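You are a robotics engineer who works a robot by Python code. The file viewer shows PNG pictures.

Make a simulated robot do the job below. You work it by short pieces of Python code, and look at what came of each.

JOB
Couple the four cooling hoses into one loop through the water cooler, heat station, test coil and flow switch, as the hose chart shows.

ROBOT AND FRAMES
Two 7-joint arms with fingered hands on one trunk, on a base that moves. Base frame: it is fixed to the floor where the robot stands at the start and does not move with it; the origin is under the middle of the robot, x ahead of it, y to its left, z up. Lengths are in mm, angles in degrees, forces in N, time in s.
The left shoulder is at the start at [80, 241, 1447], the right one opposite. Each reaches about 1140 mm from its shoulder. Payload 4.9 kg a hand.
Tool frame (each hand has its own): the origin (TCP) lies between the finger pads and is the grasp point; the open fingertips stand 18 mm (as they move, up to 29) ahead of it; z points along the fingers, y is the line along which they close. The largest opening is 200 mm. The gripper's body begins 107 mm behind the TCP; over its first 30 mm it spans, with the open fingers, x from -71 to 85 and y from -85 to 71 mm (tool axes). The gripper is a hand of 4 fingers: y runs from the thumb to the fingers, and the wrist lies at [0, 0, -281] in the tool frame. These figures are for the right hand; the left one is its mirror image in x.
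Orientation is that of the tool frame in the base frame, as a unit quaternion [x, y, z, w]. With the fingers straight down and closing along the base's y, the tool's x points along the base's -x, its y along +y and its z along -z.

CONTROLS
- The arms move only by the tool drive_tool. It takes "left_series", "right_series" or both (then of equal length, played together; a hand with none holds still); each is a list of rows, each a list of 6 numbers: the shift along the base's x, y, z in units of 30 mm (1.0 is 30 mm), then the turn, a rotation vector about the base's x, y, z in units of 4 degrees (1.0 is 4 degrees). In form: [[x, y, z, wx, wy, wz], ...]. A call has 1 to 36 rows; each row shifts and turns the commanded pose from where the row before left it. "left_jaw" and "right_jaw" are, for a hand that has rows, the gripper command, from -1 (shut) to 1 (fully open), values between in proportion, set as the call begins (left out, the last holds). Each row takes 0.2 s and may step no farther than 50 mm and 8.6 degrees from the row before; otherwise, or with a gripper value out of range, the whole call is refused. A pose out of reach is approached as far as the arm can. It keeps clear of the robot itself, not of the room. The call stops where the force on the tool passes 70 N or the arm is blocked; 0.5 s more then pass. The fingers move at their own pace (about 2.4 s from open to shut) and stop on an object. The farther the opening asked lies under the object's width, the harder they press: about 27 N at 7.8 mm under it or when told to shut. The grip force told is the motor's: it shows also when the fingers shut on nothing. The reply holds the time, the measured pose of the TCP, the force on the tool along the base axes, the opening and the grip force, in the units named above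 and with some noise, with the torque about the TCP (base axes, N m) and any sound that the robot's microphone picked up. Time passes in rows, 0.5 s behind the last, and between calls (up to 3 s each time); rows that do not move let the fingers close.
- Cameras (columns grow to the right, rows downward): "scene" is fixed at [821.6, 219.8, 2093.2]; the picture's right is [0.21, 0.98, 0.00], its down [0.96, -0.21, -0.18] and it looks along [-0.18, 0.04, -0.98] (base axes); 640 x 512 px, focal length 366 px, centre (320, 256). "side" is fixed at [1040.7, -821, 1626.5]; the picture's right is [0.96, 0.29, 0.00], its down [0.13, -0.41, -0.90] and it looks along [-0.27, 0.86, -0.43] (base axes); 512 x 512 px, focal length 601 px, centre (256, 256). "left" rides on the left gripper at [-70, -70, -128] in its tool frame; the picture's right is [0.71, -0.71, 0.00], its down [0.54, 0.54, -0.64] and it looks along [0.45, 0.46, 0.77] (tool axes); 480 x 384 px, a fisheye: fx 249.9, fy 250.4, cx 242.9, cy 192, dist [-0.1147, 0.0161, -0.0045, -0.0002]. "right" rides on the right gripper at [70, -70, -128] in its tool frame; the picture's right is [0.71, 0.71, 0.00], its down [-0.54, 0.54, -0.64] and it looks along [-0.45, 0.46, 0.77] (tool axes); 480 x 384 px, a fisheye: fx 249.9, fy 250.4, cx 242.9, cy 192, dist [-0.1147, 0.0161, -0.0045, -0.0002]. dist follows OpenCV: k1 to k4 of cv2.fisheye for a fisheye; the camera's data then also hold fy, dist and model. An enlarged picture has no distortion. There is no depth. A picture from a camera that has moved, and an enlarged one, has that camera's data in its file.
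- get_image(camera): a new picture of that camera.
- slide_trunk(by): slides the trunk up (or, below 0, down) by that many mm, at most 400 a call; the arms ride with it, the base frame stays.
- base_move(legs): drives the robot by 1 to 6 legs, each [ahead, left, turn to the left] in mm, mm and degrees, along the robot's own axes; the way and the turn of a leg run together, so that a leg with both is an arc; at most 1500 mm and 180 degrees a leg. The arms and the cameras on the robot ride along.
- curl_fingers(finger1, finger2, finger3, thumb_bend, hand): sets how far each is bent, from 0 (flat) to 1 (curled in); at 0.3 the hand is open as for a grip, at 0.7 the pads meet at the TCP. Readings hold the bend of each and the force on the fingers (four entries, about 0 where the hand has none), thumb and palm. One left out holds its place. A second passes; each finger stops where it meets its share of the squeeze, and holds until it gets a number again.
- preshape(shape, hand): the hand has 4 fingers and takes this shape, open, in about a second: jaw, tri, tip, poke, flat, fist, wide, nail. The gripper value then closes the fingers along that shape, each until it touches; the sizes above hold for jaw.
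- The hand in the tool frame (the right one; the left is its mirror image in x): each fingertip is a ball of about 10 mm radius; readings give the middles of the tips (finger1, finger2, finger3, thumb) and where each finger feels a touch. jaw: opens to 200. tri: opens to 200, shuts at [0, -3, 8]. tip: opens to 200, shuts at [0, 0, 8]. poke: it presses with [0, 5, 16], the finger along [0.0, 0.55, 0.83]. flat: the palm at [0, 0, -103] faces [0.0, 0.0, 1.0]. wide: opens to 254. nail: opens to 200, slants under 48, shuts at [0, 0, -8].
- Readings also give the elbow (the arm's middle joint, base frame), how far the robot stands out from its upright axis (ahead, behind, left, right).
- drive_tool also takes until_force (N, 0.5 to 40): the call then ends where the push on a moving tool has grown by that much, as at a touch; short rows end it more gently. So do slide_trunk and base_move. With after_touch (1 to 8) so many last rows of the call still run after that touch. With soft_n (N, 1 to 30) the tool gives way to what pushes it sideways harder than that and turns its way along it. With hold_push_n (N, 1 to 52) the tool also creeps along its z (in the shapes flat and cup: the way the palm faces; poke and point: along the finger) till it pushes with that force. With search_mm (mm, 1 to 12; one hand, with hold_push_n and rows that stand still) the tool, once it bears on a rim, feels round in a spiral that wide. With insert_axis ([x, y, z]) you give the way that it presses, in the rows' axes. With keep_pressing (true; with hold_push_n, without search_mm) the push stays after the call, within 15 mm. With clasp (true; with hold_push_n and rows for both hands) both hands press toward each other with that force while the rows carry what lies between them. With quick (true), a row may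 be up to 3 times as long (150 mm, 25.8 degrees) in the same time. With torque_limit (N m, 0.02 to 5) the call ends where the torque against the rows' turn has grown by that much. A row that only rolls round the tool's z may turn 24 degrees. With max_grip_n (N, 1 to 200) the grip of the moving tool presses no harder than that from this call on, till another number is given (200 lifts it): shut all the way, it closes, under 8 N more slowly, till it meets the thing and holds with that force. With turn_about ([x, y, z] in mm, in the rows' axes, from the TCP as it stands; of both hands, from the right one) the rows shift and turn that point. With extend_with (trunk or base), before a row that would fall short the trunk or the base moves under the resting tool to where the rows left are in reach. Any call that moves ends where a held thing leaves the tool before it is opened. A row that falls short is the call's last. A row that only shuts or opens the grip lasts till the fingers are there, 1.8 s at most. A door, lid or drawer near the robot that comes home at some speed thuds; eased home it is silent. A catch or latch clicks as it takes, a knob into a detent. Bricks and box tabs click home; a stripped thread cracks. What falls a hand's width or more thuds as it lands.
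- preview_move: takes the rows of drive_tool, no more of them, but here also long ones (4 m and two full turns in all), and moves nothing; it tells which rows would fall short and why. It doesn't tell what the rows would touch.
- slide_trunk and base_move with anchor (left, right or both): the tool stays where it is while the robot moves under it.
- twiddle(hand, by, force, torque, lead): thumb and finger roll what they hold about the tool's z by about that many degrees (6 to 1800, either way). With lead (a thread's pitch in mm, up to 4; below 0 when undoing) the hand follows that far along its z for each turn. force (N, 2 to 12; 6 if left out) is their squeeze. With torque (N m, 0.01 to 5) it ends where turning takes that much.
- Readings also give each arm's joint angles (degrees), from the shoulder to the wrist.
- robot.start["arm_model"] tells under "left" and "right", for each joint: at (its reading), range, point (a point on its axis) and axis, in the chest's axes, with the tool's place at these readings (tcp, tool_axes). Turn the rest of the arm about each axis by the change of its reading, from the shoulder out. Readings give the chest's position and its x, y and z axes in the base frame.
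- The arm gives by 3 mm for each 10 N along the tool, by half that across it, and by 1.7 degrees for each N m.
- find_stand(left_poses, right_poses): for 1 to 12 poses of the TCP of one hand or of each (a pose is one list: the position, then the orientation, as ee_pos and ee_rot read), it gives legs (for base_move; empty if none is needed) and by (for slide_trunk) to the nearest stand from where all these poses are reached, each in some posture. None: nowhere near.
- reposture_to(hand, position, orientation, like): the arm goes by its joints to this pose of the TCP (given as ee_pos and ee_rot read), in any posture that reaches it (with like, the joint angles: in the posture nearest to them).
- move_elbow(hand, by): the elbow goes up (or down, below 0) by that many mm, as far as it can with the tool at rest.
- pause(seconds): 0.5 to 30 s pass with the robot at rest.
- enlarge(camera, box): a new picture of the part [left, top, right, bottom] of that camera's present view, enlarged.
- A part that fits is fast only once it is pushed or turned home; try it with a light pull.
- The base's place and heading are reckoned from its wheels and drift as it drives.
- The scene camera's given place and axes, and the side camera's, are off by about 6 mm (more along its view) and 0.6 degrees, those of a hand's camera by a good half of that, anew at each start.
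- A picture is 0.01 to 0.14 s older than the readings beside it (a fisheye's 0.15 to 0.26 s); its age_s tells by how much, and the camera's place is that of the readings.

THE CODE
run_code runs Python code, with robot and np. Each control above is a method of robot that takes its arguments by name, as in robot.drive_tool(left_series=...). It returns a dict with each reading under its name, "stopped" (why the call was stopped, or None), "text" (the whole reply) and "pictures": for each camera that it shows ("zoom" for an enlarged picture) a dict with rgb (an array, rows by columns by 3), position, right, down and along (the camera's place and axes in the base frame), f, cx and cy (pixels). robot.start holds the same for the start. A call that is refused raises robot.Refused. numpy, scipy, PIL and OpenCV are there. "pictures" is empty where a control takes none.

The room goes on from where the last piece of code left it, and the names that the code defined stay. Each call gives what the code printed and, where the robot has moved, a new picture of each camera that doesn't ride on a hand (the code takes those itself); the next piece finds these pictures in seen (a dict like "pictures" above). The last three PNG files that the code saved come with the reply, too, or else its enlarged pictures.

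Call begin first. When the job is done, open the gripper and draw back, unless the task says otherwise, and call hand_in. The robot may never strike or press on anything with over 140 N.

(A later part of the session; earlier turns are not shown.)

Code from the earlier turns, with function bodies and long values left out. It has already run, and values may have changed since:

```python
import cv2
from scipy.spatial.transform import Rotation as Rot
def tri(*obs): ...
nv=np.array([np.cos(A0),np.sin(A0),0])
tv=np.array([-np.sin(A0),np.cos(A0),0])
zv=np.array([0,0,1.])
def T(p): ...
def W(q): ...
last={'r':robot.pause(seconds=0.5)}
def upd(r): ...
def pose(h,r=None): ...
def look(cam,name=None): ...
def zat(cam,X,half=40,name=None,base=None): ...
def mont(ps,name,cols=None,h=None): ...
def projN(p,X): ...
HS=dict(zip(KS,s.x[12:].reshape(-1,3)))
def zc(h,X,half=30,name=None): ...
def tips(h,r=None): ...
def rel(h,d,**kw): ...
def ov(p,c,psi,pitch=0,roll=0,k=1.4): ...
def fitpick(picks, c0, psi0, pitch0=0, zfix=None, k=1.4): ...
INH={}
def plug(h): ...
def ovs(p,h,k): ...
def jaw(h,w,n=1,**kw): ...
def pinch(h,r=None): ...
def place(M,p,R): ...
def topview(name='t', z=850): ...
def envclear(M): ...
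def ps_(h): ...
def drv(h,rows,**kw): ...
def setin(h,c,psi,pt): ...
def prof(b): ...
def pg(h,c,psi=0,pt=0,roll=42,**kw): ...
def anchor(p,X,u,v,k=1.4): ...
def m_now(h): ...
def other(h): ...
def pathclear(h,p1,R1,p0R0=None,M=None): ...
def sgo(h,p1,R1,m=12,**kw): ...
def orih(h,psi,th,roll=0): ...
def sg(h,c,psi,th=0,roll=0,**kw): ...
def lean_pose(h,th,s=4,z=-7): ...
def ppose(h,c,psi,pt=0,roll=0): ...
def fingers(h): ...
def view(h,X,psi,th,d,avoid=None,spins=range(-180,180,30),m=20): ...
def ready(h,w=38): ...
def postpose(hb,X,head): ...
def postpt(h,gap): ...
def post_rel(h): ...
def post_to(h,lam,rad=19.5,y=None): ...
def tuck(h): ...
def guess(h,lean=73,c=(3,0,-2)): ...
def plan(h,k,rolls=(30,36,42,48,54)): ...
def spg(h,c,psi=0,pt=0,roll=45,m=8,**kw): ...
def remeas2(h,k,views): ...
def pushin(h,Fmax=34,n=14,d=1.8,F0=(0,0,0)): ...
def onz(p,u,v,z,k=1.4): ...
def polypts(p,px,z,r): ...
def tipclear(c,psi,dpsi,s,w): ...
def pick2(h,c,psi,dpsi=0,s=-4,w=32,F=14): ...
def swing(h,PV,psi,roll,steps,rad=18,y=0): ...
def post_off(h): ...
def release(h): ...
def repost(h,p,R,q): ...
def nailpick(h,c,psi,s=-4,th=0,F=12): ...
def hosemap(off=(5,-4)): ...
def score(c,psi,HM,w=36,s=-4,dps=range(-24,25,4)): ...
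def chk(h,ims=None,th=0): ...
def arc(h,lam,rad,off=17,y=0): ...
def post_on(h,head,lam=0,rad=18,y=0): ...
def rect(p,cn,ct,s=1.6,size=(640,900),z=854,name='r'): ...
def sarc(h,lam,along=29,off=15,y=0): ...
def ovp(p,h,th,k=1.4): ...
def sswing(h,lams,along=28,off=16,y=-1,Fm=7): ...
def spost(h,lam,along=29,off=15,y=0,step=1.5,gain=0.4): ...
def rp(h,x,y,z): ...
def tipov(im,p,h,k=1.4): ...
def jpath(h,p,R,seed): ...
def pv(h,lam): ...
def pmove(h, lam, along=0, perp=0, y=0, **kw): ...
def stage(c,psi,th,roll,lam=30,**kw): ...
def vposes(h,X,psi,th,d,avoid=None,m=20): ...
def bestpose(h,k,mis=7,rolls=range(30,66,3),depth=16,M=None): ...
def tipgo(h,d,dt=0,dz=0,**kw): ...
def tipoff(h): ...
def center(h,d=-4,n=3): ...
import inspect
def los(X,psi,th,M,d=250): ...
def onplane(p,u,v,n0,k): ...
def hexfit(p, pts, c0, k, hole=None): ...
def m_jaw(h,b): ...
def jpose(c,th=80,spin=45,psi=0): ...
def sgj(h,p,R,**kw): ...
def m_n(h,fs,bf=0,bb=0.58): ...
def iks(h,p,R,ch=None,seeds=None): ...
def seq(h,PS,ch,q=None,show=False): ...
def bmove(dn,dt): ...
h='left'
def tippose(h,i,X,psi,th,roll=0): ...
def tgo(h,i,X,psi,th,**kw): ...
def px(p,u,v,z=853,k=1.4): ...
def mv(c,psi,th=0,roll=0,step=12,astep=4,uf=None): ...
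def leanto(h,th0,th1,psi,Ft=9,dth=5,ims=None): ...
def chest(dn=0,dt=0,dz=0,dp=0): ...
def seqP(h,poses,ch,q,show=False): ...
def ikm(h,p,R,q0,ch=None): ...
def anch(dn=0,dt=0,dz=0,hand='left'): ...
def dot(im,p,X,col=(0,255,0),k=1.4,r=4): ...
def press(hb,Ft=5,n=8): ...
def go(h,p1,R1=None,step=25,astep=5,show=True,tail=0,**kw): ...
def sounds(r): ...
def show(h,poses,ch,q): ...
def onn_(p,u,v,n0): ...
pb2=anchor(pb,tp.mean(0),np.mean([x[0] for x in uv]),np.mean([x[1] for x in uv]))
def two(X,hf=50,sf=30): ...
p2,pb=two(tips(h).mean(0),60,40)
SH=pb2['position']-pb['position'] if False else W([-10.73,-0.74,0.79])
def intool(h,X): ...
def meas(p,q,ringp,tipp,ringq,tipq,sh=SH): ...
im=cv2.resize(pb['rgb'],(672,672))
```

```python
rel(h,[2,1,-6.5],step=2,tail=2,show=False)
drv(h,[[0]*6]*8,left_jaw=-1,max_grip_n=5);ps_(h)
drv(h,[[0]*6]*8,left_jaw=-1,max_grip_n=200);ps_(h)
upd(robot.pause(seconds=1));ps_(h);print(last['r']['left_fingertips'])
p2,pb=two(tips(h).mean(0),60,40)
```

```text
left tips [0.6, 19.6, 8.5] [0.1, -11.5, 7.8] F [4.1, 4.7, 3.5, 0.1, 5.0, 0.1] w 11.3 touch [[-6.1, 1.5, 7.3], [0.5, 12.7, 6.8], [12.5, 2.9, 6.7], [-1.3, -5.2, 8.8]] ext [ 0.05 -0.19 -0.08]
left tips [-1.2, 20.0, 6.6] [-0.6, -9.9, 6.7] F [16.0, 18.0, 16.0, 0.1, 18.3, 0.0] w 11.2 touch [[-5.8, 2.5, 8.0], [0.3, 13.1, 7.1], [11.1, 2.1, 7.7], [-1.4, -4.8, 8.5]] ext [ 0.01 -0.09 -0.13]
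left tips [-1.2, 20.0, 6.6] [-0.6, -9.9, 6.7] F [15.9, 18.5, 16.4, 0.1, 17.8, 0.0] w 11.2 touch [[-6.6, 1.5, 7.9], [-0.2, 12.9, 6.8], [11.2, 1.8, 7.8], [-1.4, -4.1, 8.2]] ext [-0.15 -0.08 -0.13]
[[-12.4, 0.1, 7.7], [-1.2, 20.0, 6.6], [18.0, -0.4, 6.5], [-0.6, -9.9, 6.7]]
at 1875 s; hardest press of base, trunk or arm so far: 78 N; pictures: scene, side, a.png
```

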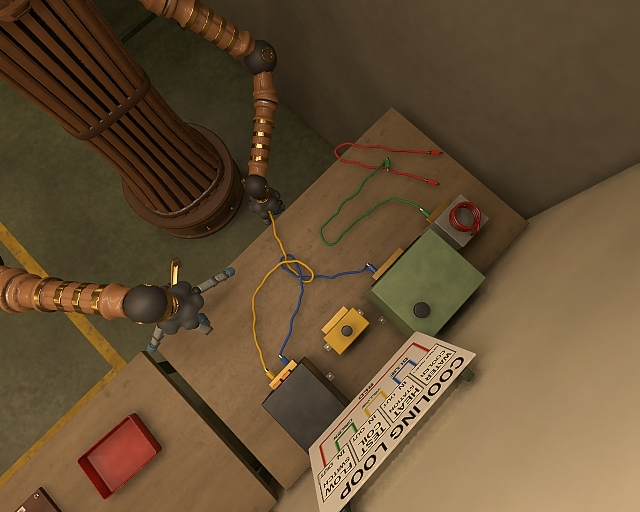

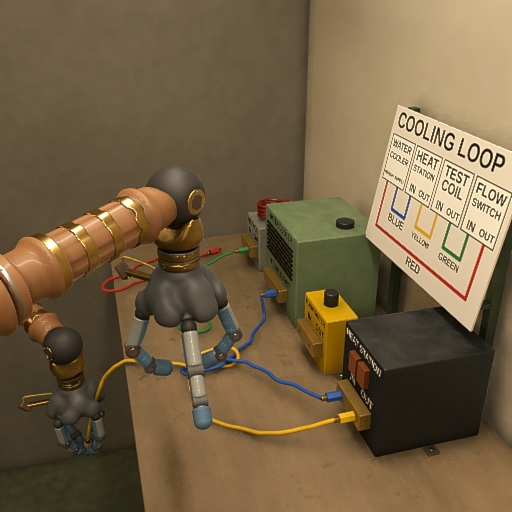

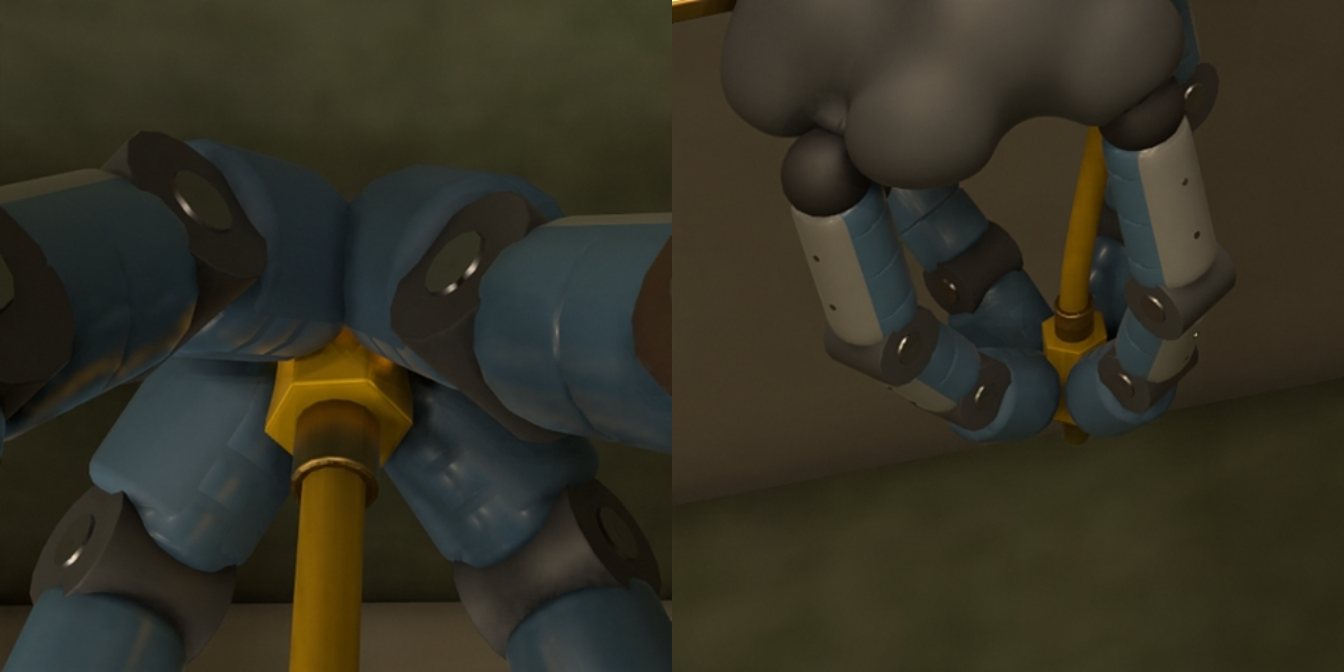

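```python
def jst(h):
    r=last['r'];print(r[h+'_finger forces'],r[h+'_fingertips'],'ext',T(r.get(h+'_mean force',r[h+'_ft_force'])))
def jg(c,th,sp,psi=0,**kw):
    r=go(h,*jpose(W(c),th,sp,psi),**{'step':15,'astep':5,'tail':1,**kw});jst(h);return r
ims=[]
jg([325,-70,780],5,135)
jg([350,-30,920],15,165);ims.append(cv2.resize(zat('side',tips(h).mean(0),110)['rgb'],(600,600)))
jg([440,20,990],45,225);ims.append(cv2.resize(zat('side',tips(h).mean(0),110)['rgb'],(600,600)))
ims.append(cv2.resize(look(h)['rgb'],(690,552)))
mont(ims,'a')
```

```text
left t 1878.2 pinch [325.73 -74.42 780.81] err [-2.07 -0.23 -0.77] 0.2 F [ 0.2  -0.25 -0.7 ] elb [  62.  272. 1093.] q [  52.   60. -101.  109.   53.  -88.   16.]
[21.9, 26.1, 22.0, 0.1, 24.2, 0.0] [[-11.2, 0.2, 6.5], [-1.2, 20.0, 6.6], [16.8, -1.0, 6.4], [-0.6, -9.9, 6.7]] ext [ 0.2  -0.25 -0.7 ]
left t 1880.7 pinch [348.07 -35.25 922.3 ] err [-2.05 -0.14  0.87] 0.4 F [-0.    0.36  0.3 ] elb [  66.  330. 1196.] q [ 57.  74. -97. 122.  59. -86.  -8.]
[17.6, 19.1, 16.3, 0.0, 20.1, 0.0] [[-11.2, 0.2, 6.5], [-1.2, 20.0, 6.6], [17.0, -0.9, 7.9], [-0.6, -9.9, 6.7]] ext [-0.    0.36  0.3 ]
left t 1884.4 pinch [435.77  19.54 991.34] err [-0.42  2.26  2.94] 0.2 F [-1.39  0.43  0.2 ] elb [  42.  373. 1316.] q [  62.   91. -109.  127.   32.  -63.  -50.]
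[19.8, 19.9, 14.9, 0.0, 18.3, 0.1] [[-11.5, -0.1, 5.9], [-1.4, 19.5, 8.0], [16.8, -1.0, 6.6], [-0.2, -10.3, 4.9]] ext [-1.39  0.43  0.2 ]
at 1885 s; hardest press of base, trunk or arm so far: 78 N; pictures: scene, side
```

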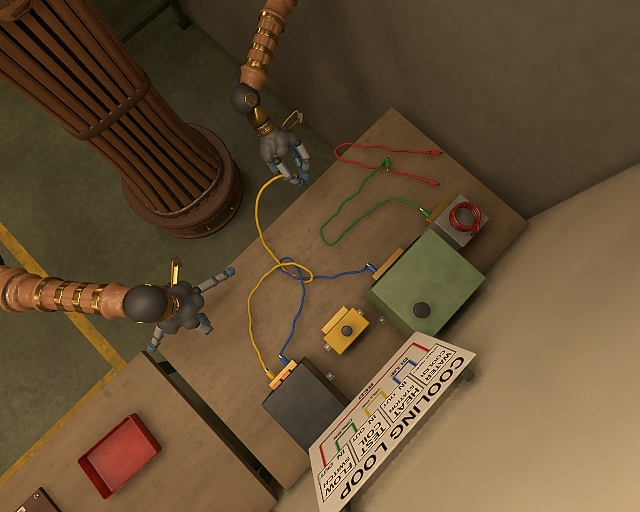

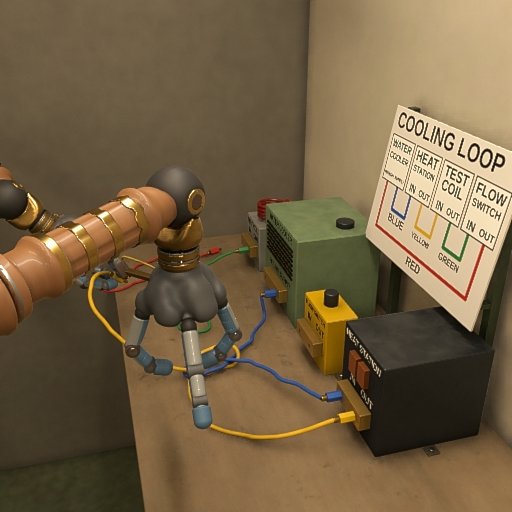

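```python
rel('right',[-120,0,0],show=False)
jg([470,40,970],62,270)
bmove(200,0);jst(h)
r=upd(robot.slide_trunk(by=60,anchor='left'));sounds(r);CMD={k:pose(k) for k in('left','right')}
print(T(pinch(h)),T(r['left_elbow']),r['left_joint angles'])
jg([650,130,965],78,315)
topview('t')
```

```text
left t 1894.1 pinch [465.76  42.09 967.29] err [-0.56  1.46  2.34] 0.5 F [ 0.54  0.84 -0.9 ] elb [  62.  358. 1339.] q [  58.   95. -126.  125.   -1.  -61.  -67.]
[20.6, 24.8, 15.1, 0.0, 15.6, 0.0] [[-11.4, -0.4, 7.1], [-1.3, 20.9, 8.4], [15.6, 0.6, 6.8], [-0.1, -8.6, 5.9]] ext [ 0.54  0.84 -0.9 ]
base [ -95.88 -242.74] 31.8 None
[21.4, 25.7, 15.4, 0.0, 14.4, 0.0] [[-11.4, -0.4, 7.1], [-1.3, 20.9, 8.4], [15.6, 0.6, 6.8], [-0.1, -8.6, 5.9]] ext [-1.28  0.23 -0.5 ]
[666.99  37.06 967.69] [ 269.12  346.65 1347.3 ] [57.0, 89.2, -129.4, 120.3, -7.0, -60.5, -65.9]
left t 1901.4 pinch [647.94 135.59 958.21] err [ 0.08  1.17 -2.96] 0.3 F [-0.22 -0.34 -0.5 ] elb [ 164.  396. 1271.] q [  72.   79. -135.  115.  -41.  -58. -102.]
[28.2, 26.7, 19.9, 0.1, 28.9, 0.1] [[-12.1, -0.7, 6.2], [-0.2, 20.8, 7.5], [14.5, -2.5, 5.5], [-0.1, -8.6, 5.9]] ext [-0.22 -0.34 -0.5 ]
at 1902 s; hardest press of base, trunk or arm so far: 78 N; pictures: scene, side, t.png
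```

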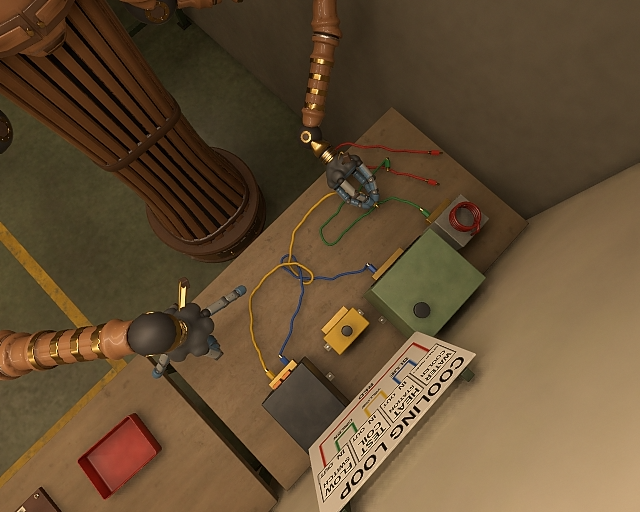

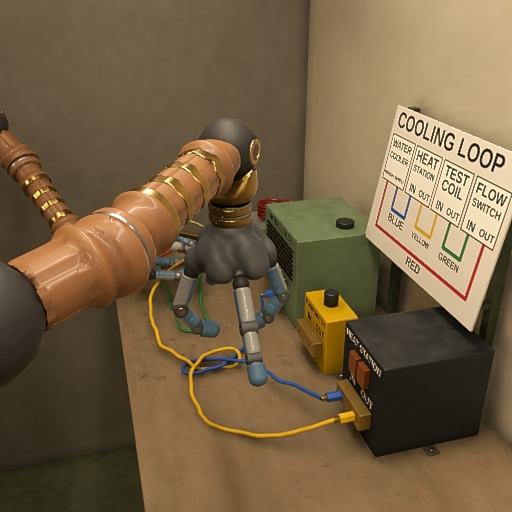

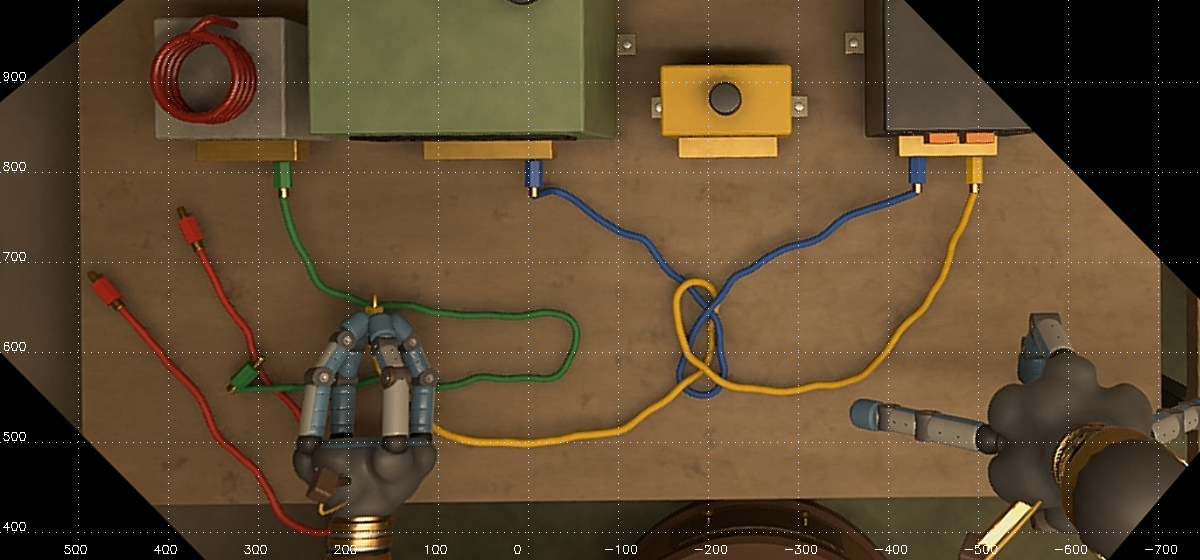

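```python
CUR='coilIN'
jg([690,220,960],78,315,step=10)
jg([735,306,950],78,315,step=8,tail=3)
topview('t')
X=tips(h).mean(0)+20*nv
p1=zc(h,HS[CUR],50)
mont([cv2.resize(p1['rgb'],(600,600)),cv2.resize(zat('scene',X,16)['rgb'],(600,600)),cv2.resize(zat('side',X,24)['rgb'],(600,600))],'a')
```

```text
left t 1908.0 pinch [686.27 223.89 953.17] err [-1.61 -0.09 -2.26] 0.4 F [ 0.21 -1.33 -0.2 ] elb [ 130.  409. 1267.] q [  77.   79. -131.  105.  -46.  -44.  -97.]
[28.4, 26.2, 21.4, 0.1, 29.8, 0.0] [[-10.9, 1.3, 5.9], [1.3, 21.2, 7.7], [13.9, -3.0, 5.2], [0.0, -8.7, 6.1]] ext [ 0.21 -1.33 -0.2 ]
left t 1912.6 pinch [732.38 311.26 942.5 ] err [-0.81  1.14 -2.66] 0.3 F [-0.61 -2.23 -0.8 ] elb [ 129.  406. 1261.] q [  77.   77. -127.   90.  -57.  -32.  -84.]
[28.5, 26.9, 22.4, 0.0, 31.4, 0.0] [[-10.0, 1.6, 5.7], [1.4, 21.7, 8.4], [13.6, -4.4, 4.8], [0.0, -8.7, 6.1]] ext [-0.1  -2.8  -0.51]
at 1913 s; hardest press of base, trunk or arm so far: 78 N; pictures: scene, side, t.png, a.png
```

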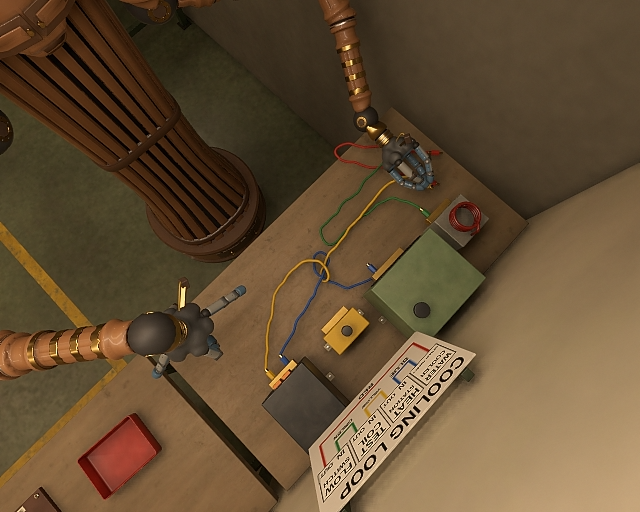

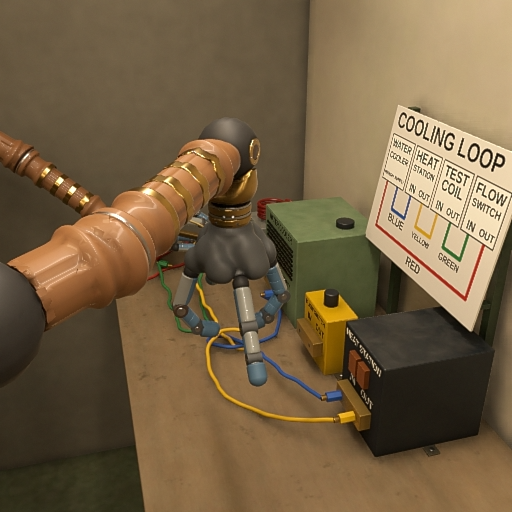

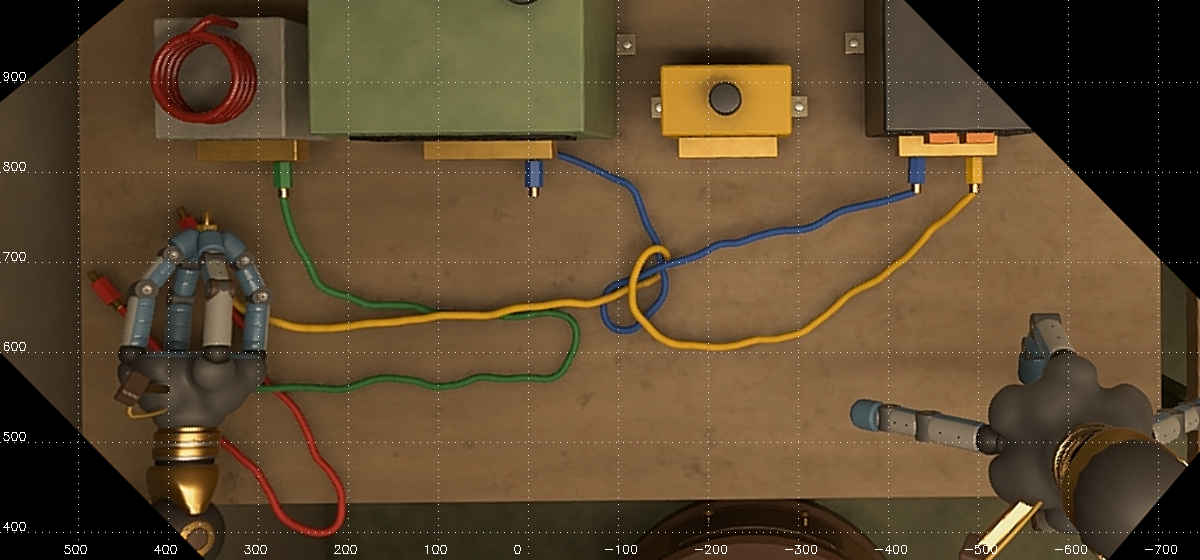

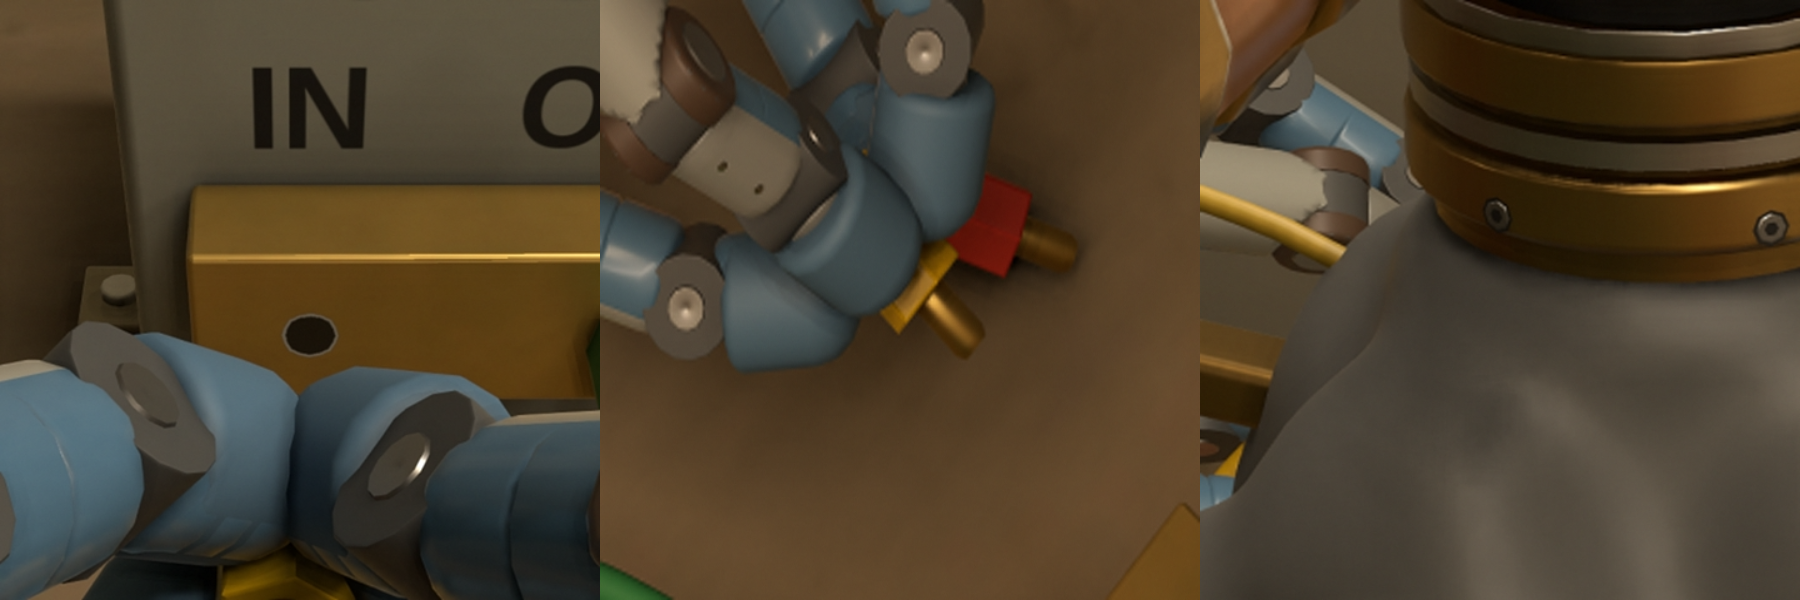

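```python
X=W([790,-30,890])
a=zat('scene',X,22);b=zat('side',X,40);c=zc('right',X,40)
mont([cv2.resize(a['rgb'],(600,600)),cv2.resize(b['rgb'],(600,600)),cv2.resize(c['rgb'],(600,600))],'a')
```

```text
at 1913 s; hardest press of base, trunk or arm so far: 78 N; pictures: a.png
```

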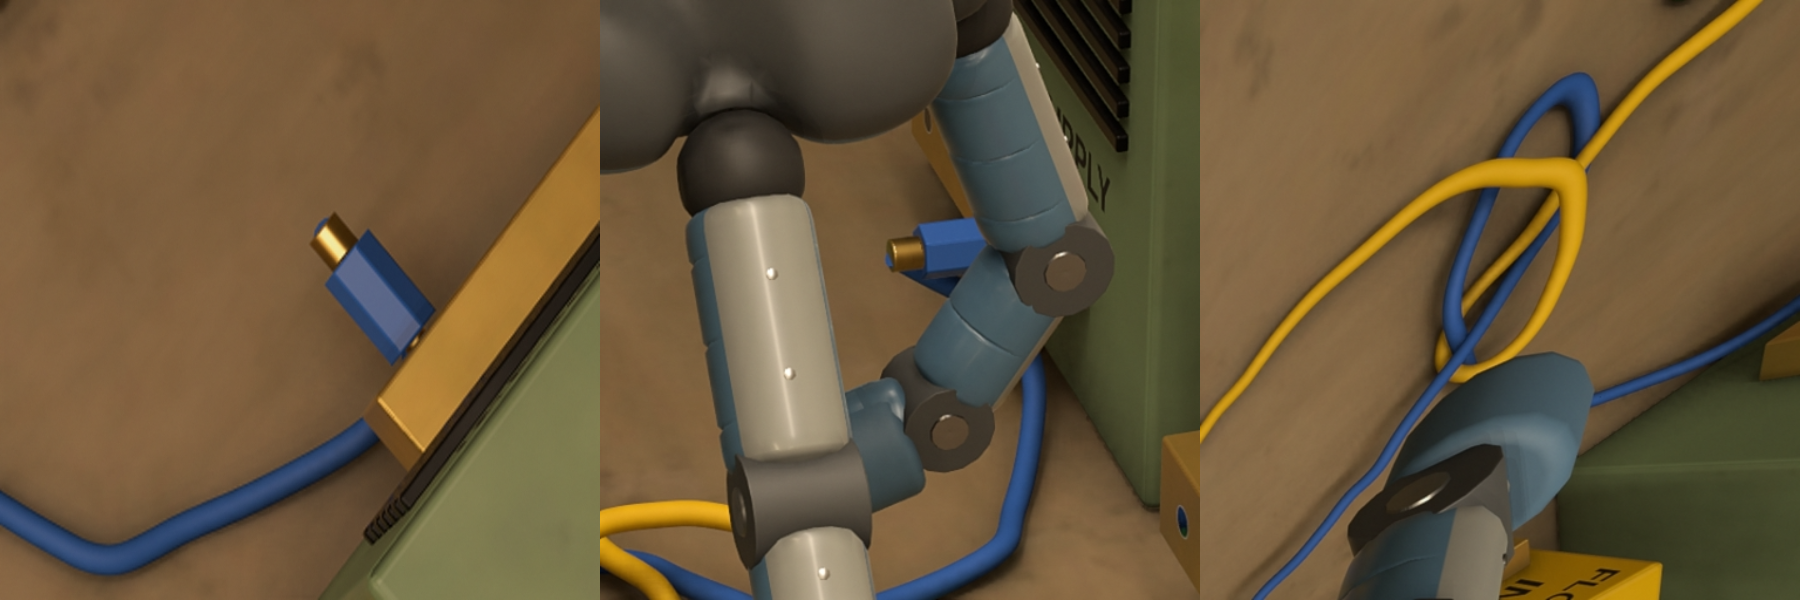

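```python
X=HS[CUR]-35*nv+15*zv
for psi,th,d in [(80,62,300),(75,60,340),(80,55,300),(70,62,380),(85,65,380)]:
    print(psi,th,d,vposes('right',X,psi,th,d))
```

```text
80 62 300 [(300, 0)]
75 60 340 [(97, -150), (228, 30)]
80 55 300 []
70 62 380 [(97, 150), (98, -180)]
85 65 380 []
at 1913 s; hardest press of base, trunk or arm so far: 78 N; pictures: none, as the robot has not moved
```

```python
view('right',X,70,60,380);print([T(x).round() for x in tips('right')])
upd(robot.pause(seconds=0.5))
pr=zc('right',X,42);ps=zat('scene',X,20)
mont([cv2.resize(pr['rgb'],(672,672)),cv2.resize(ps['rgb'],(672,672))],'a')
```

```text
view spin 150
right t 1918.2 pinch [ 728.71   89.79 1043.41] err [-0.55 -0.4   2.47] 0.4 F [-0.46 -0.89  0.2 ] elb [ 382. -459. 1182.] q [  1.  62. -71.  64.  77. -35.  36.]
[array([ 681.,  170., 1153.]), array([ 755.,   88., 1056.]), array([774.,   3., 937.]), array([ 703.,   92., 1031.])]
at 1919 s; hardest press of base, trunk or arm so far: 78 N; pictures: scene, side, a.png
```

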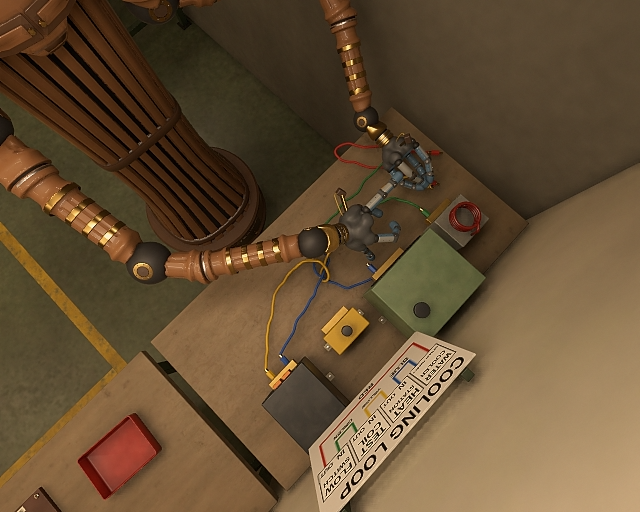

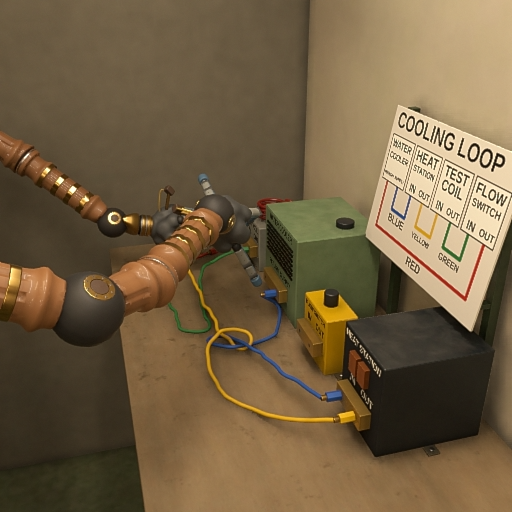

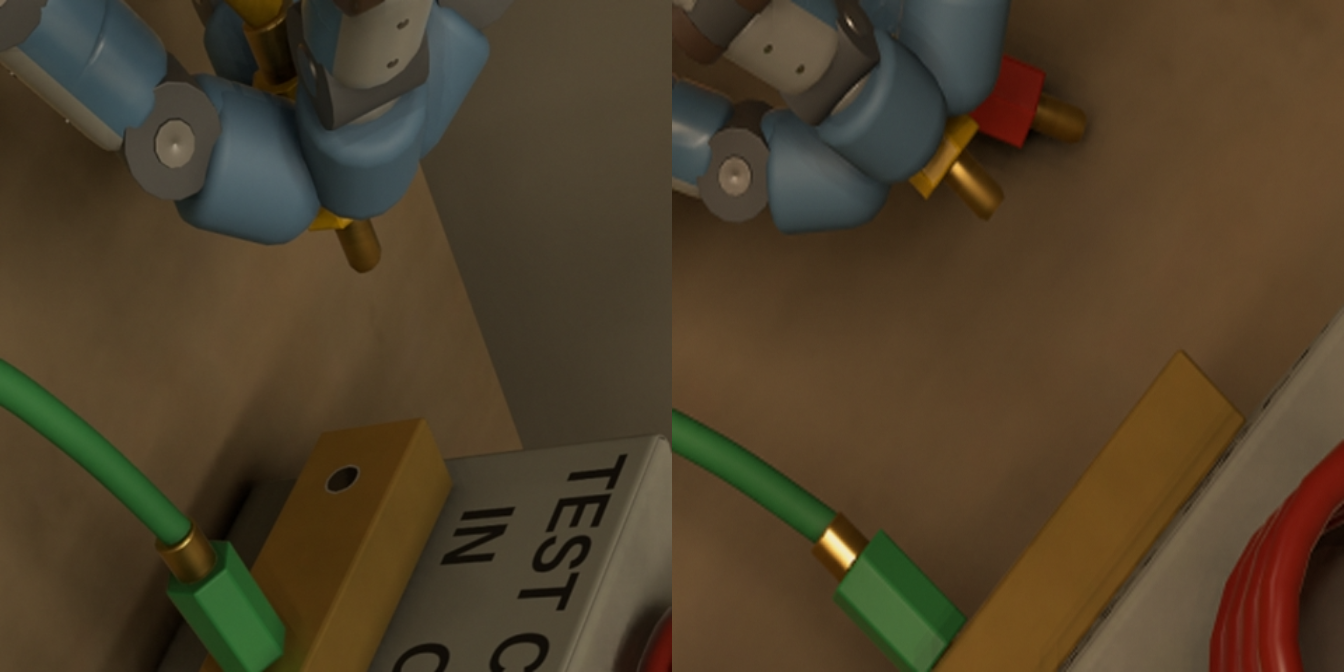

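```python
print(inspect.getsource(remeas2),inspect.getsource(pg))
pr_=anchor(pr,HS[CUR],343,479);ps_a=anchor(ps,HS['coilOUT']-38*nv,838-672,535)
u,v=projN(ps_a,np.array([W([822,328,923])]));print('corner',u*1.4+672,v*1.4)
c,psi,pt=fitpick([(pr_,365,262,27.5),(pr_,265,22,-24),(ps_a,992-672,208,28),(ps_a,952-672,160,14)],tips(h).mean(0)+6*nv,0)
setin(h,c,psi,pt)
mont([ov(pr_,c,psi,pt),ov(ps_a,c,psi,pt)],'a')
```

```text
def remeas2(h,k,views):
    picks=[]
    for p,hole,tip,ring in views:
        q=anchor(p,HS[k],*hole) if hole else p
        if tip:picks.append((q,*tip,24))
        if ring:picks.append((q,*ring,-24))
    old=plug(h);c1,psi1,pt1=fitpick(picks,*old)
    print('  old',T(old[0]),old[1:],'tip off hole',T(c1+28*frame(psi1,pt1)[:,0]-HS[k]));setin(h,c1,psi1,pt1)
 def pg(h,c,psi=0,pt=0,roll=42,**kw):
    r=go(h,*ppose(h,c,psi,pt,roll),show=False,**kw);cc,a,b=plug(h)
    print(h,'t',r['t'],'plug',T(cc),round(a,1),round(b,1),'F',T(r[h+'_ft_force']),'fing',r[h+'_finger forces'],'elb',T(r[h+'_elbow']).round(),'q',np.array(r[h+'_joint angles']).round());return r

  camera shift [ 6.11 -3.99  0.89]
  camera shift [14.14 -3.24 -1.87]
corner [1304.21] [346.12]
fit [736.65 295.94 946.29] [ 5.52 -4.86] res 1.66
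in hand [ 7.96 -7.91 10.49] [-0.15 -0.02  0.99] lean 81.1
at 1919 s; hardest press of base, trunk or arm so far: 78 N; pictures: a.png
```

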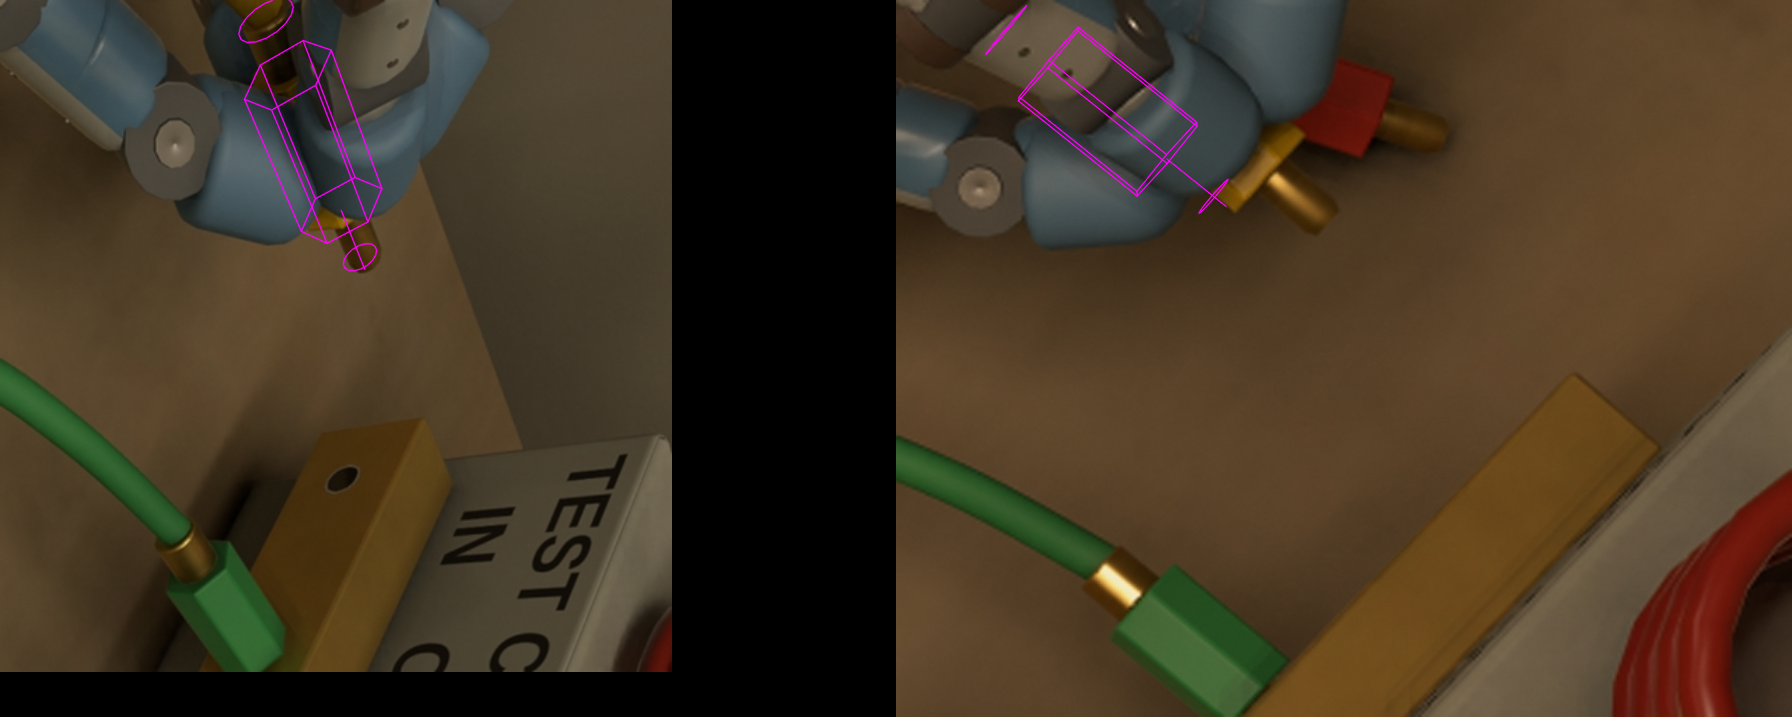

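```python
def sq(p):
    H,Wd=p['rgb'].shape[:2];x0=(Wd-H)//2;s=480/H
    q=dict(p,rgb=cv2.resize(p['rgb'][:,x0:x0+H],(480,480),interpolation=cv2.INTER_AREA),f=p['f']*s,cx=(p['cx']-x0)*s,cy=p['cy']*s)
    if 'fy' in q and q['fy'] is not None:q['fy']=p['fy']*s
    return q
def zs(cam,X,half): return sq(zat(cam,X,half))
print(ps['rgb'].shape,pr['rgb'].shape,[k for k in ps],[k for k in pr])
ps=zs('scene',X,20)
mont([cv2.resize(ps['rgb'],(672,672))],'a')
```

```text
(512, 640, 3) (480, 480, 3) ['position', 'right', 'down', 'along', 'f', 'cx', 'cy', 'age_s', 'rgb'] ['position', 'right', 'down', 'along', 'f', 'cx', 'cy', 'age_s', 'rgb']
at 1919 s; hardest press of base, trunk or arm so far: 78 N; pictures: a.png
```

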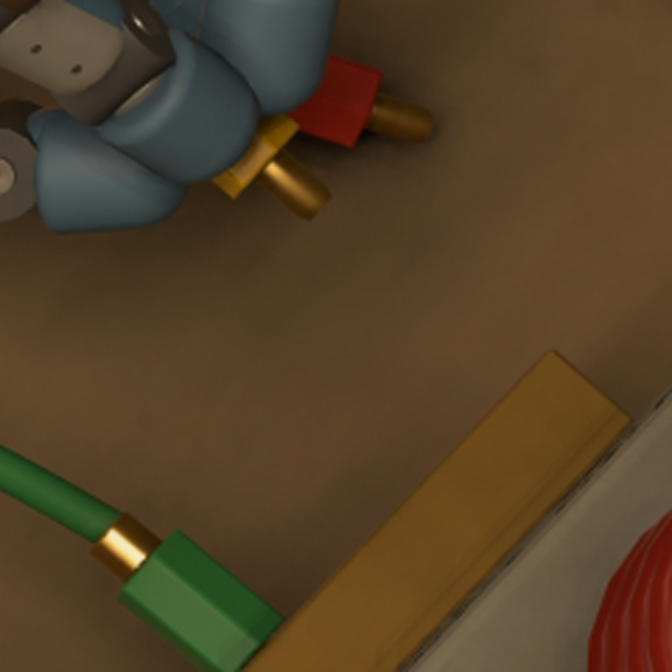

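```python
ps_a=anchor(ps,HS['coilOUT']-38*nv,109,531)
u,v=projN(ps_a,np.array([W([822,328,923])]));print('corner',u*1.4,v*1.4,'seen 553,351')
c,psi,pt=fitpick([(pr_,365,262,27),(pr_,265,22,-24),(ps_a,320,207,28),(ps_a,266,160,14)],tips(h).mean(0)+6*nv,0)
setin(h,c,psi,pt);print(T(tips(h).mean(0)))
mont([ov(pr_,c,psi,pt),ov(ps_a,c,psi,pt)],'a')
```

```text
camera shift [ 4.67 -3.93 -1.82]
corner [546.76] [354.] seen 553,351
fit [742.45 310.39 937.27] [ 4.08 -1.82] res 1.18
in hand [ 3.08  7.65 18.09] [-0.17 -0.08  0.98] lean 79.9
[731.79 308.12 944.46]
at 1919 s; hardest press of base, trunk or arm so far: 78 N; pictures: a.png
```

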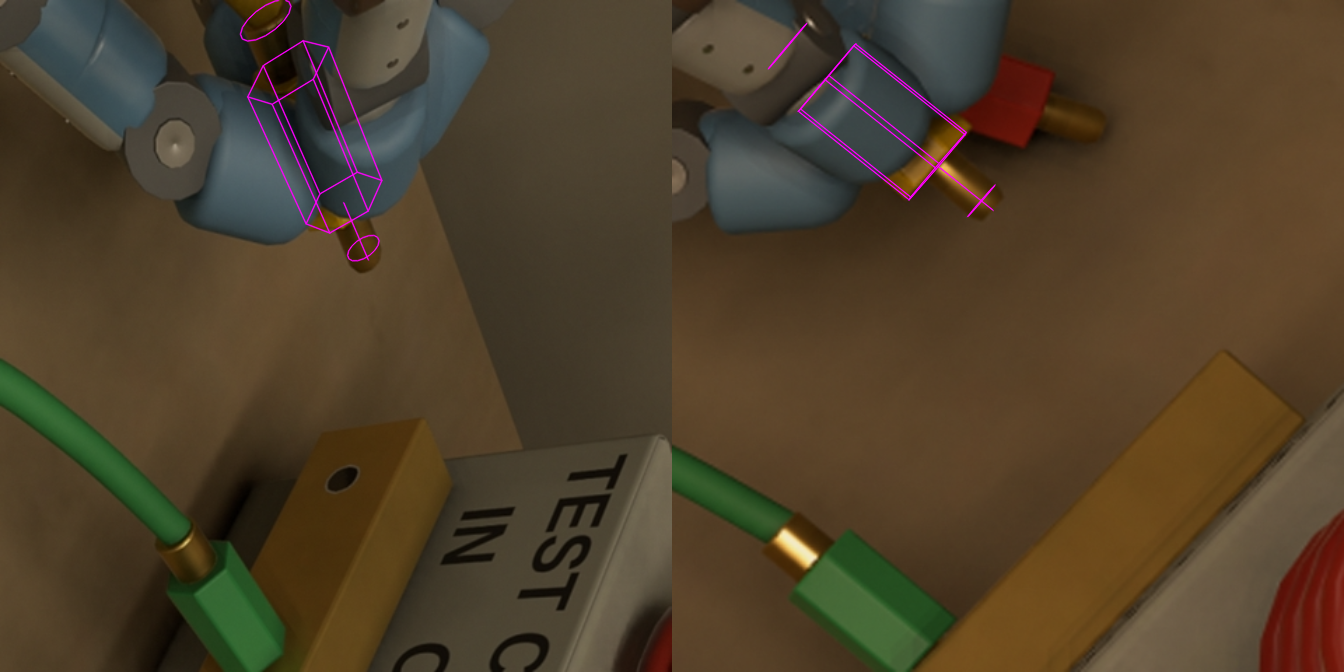

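```python
def jal(h,d,dt=0,dz=0,rot=True,**kw):
    p,R=CMD[h];a=R@INH[h][1][:,0]
    if rot:
        w=np.cross(a,nv);R=Rot.from_rotvec(w/np.linalg.norm(w)*np.arcsin(np.linalg.norm(w))).as_matrix()@R
    tipt=INH[h][0]+28*INH[h][1][:,0];p1=HS[CUR]+d*nv+dt*tv+dz*zv-R@tipt
    print('clear',envclear(place(m_jaw(h,0.67),p1,R)))
    r=go(h,p1,R,**{'step':5,'astep':2,'tail':2,'show':False,**kw});print('tip',tipoff(h),plug(h)[1:],'F',T(r.get(h+'_mean force',r[h+'_ft_force'])),T(r[h+'_elbow']).round(),r[h+'_finger forces']);return r
def views(hf=30,sf=14):
    X=HS[CUR]-20*nv;pr=zc(other(h),X,hf);ps=zs('scene',X,sf);return pr,ps
jal(h,-35,0,8);jal(h,-12,rot=False)
pr,ps=views()
mont([ovs(pr,h,CUR),ov(dict(ps,position=ps['position']+W([4.67,-3.93,-1.82])),*plug(h))],'a')
```

```text
clear [('table', 30.6), ('b4', 58.4), ('coilb', 78.6)]
tip [-35.37  -0.01   6.72] (np.float64(-5.039072905519572e-05), np.float64(-0.09407949985239206)) F [-1.1  -2.5  -0.43] [ 141.  391. 1227.] [27.9, 27.1, 23.4, 0.1, 0.0, 0.1]
clear [('table', 22.6), ('b4', 34.3), ('coilb', 55.6)]
tip [-11.75   0.46  -3.48] (np.float64(0.12310320192003077), np.float64(-0.08693587310090882)) F [-1.08 -3.4  -0.15] [ 161.  380. 1218.] [27.8, 27.1, 23.1, 0.0, 0.1, 0.1]
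at 1923 s; hardest press of base, trunk or arm so far: 78 N; pictures: scene, side, a.png
```

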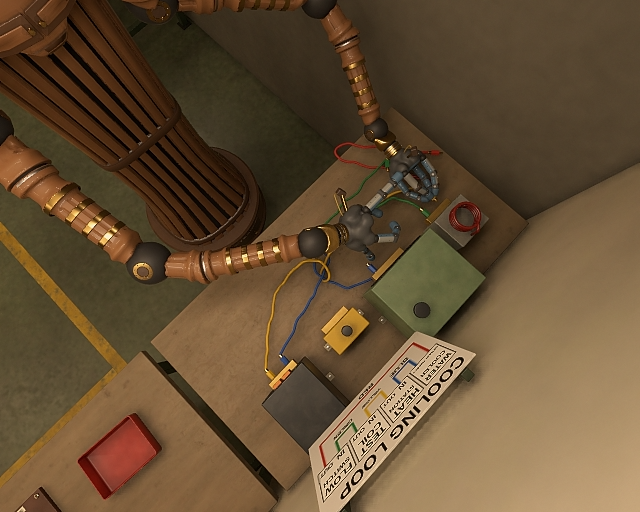

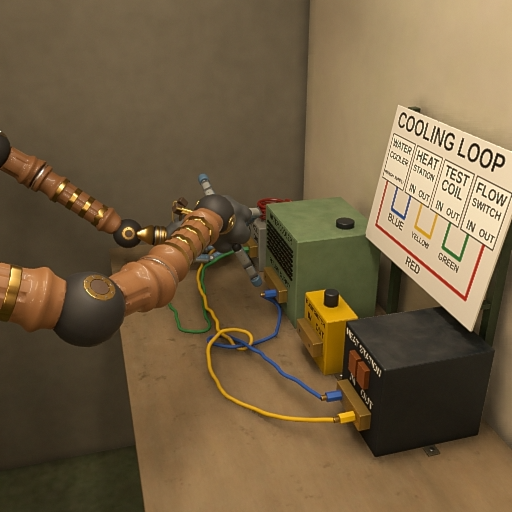

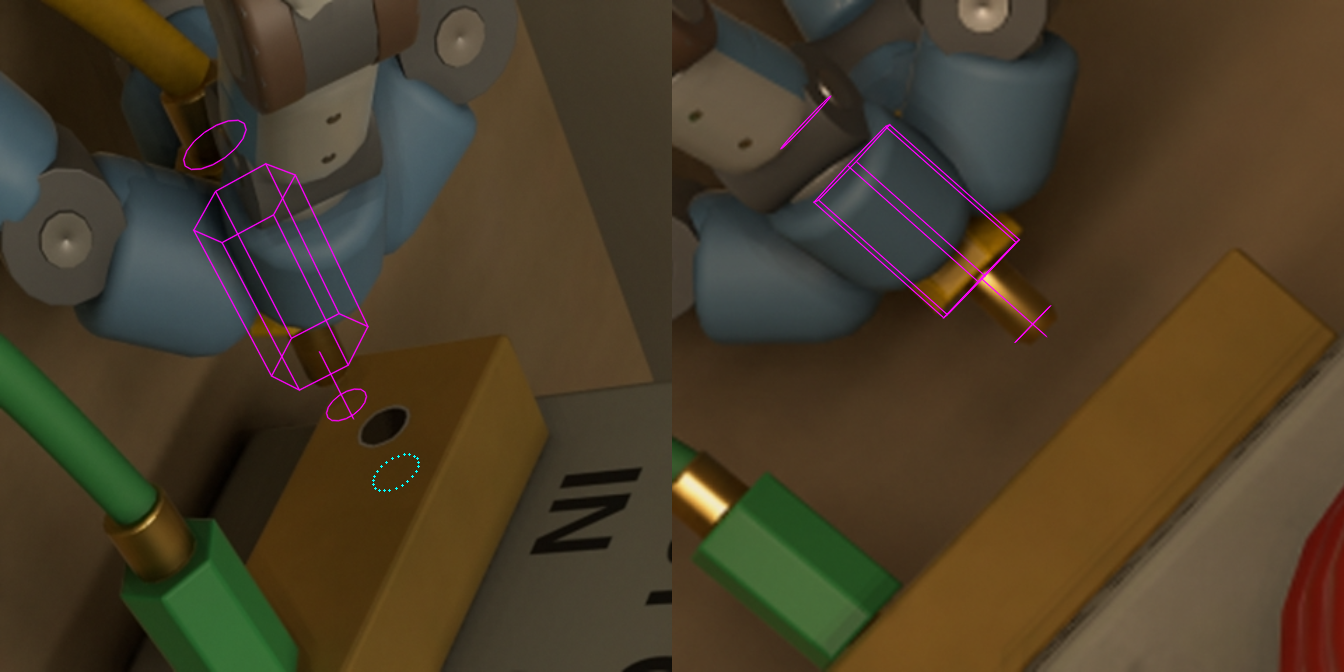

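```python
pr_=anchor(pr,HS[CUR],384,427);ps_a=anchor(ps,W([822,329.3,923]),1236-672,250)
u,v=projN(ps_a,np.array([HS['coilOUT']-38*nv]));print('ring',u*1.4,v*1.4)
c,psi,pt=fitpick([(pr_,329,373,27),(pr_,190,90,-24),(ps_a,1041-672,329,28),(ps_a,983-672,272,14)],*plug(h))
setin(h,c,psi,pt);print(tipoff(h))
jal(h,-5,rot=False);center(h,-4)
pr,ps=views()
mont([ovs(anchor(pr,HS[CUR],384,427),h,CUR),ov(anchor(ps,W([822,329.3,923]),1236-672,250),*plug(h))],'a')
```

```text
camera shift [ 6.44 -4.12  1.03]
  camera shift [ 4.31 -3.74 -1.88]
ring [11.08] [477.1]
fit [781.62 306.65 902.19] [ 0.83 -0.11] res 1.55
in hand [ 3.97  8.84 17.7 ] [-0.18 -0.07  0.98] lean 79.5
[-12.39   1.05  -4.86]
clear [('table', 24.0), ('b4', 27.1), ('coilb', 48.0)]
tip [-6.38 -1.27 -3.61] (np.float64(0.7123924903314015), np.float64(-0.3101883206867727)) F [-1.56 -2.79 -0.35] [ 165.  377. 1222.] [27.9, 27.1, 23.1, 0.0, 0.0, 0.0]
tip [-6.29 -1.33 -3.61]
tip [-4.46  0.3  -1.81]
tip [-3.77  1.16 -0.21]
  camera shift [ 6.48 -4.06  1.15]
  camera shift [ 4.31 -3.74 -1.88]
at 1927 s; hardest press of base, trunk or arm so far: 78 N; pictures: scene, side, a.png
```

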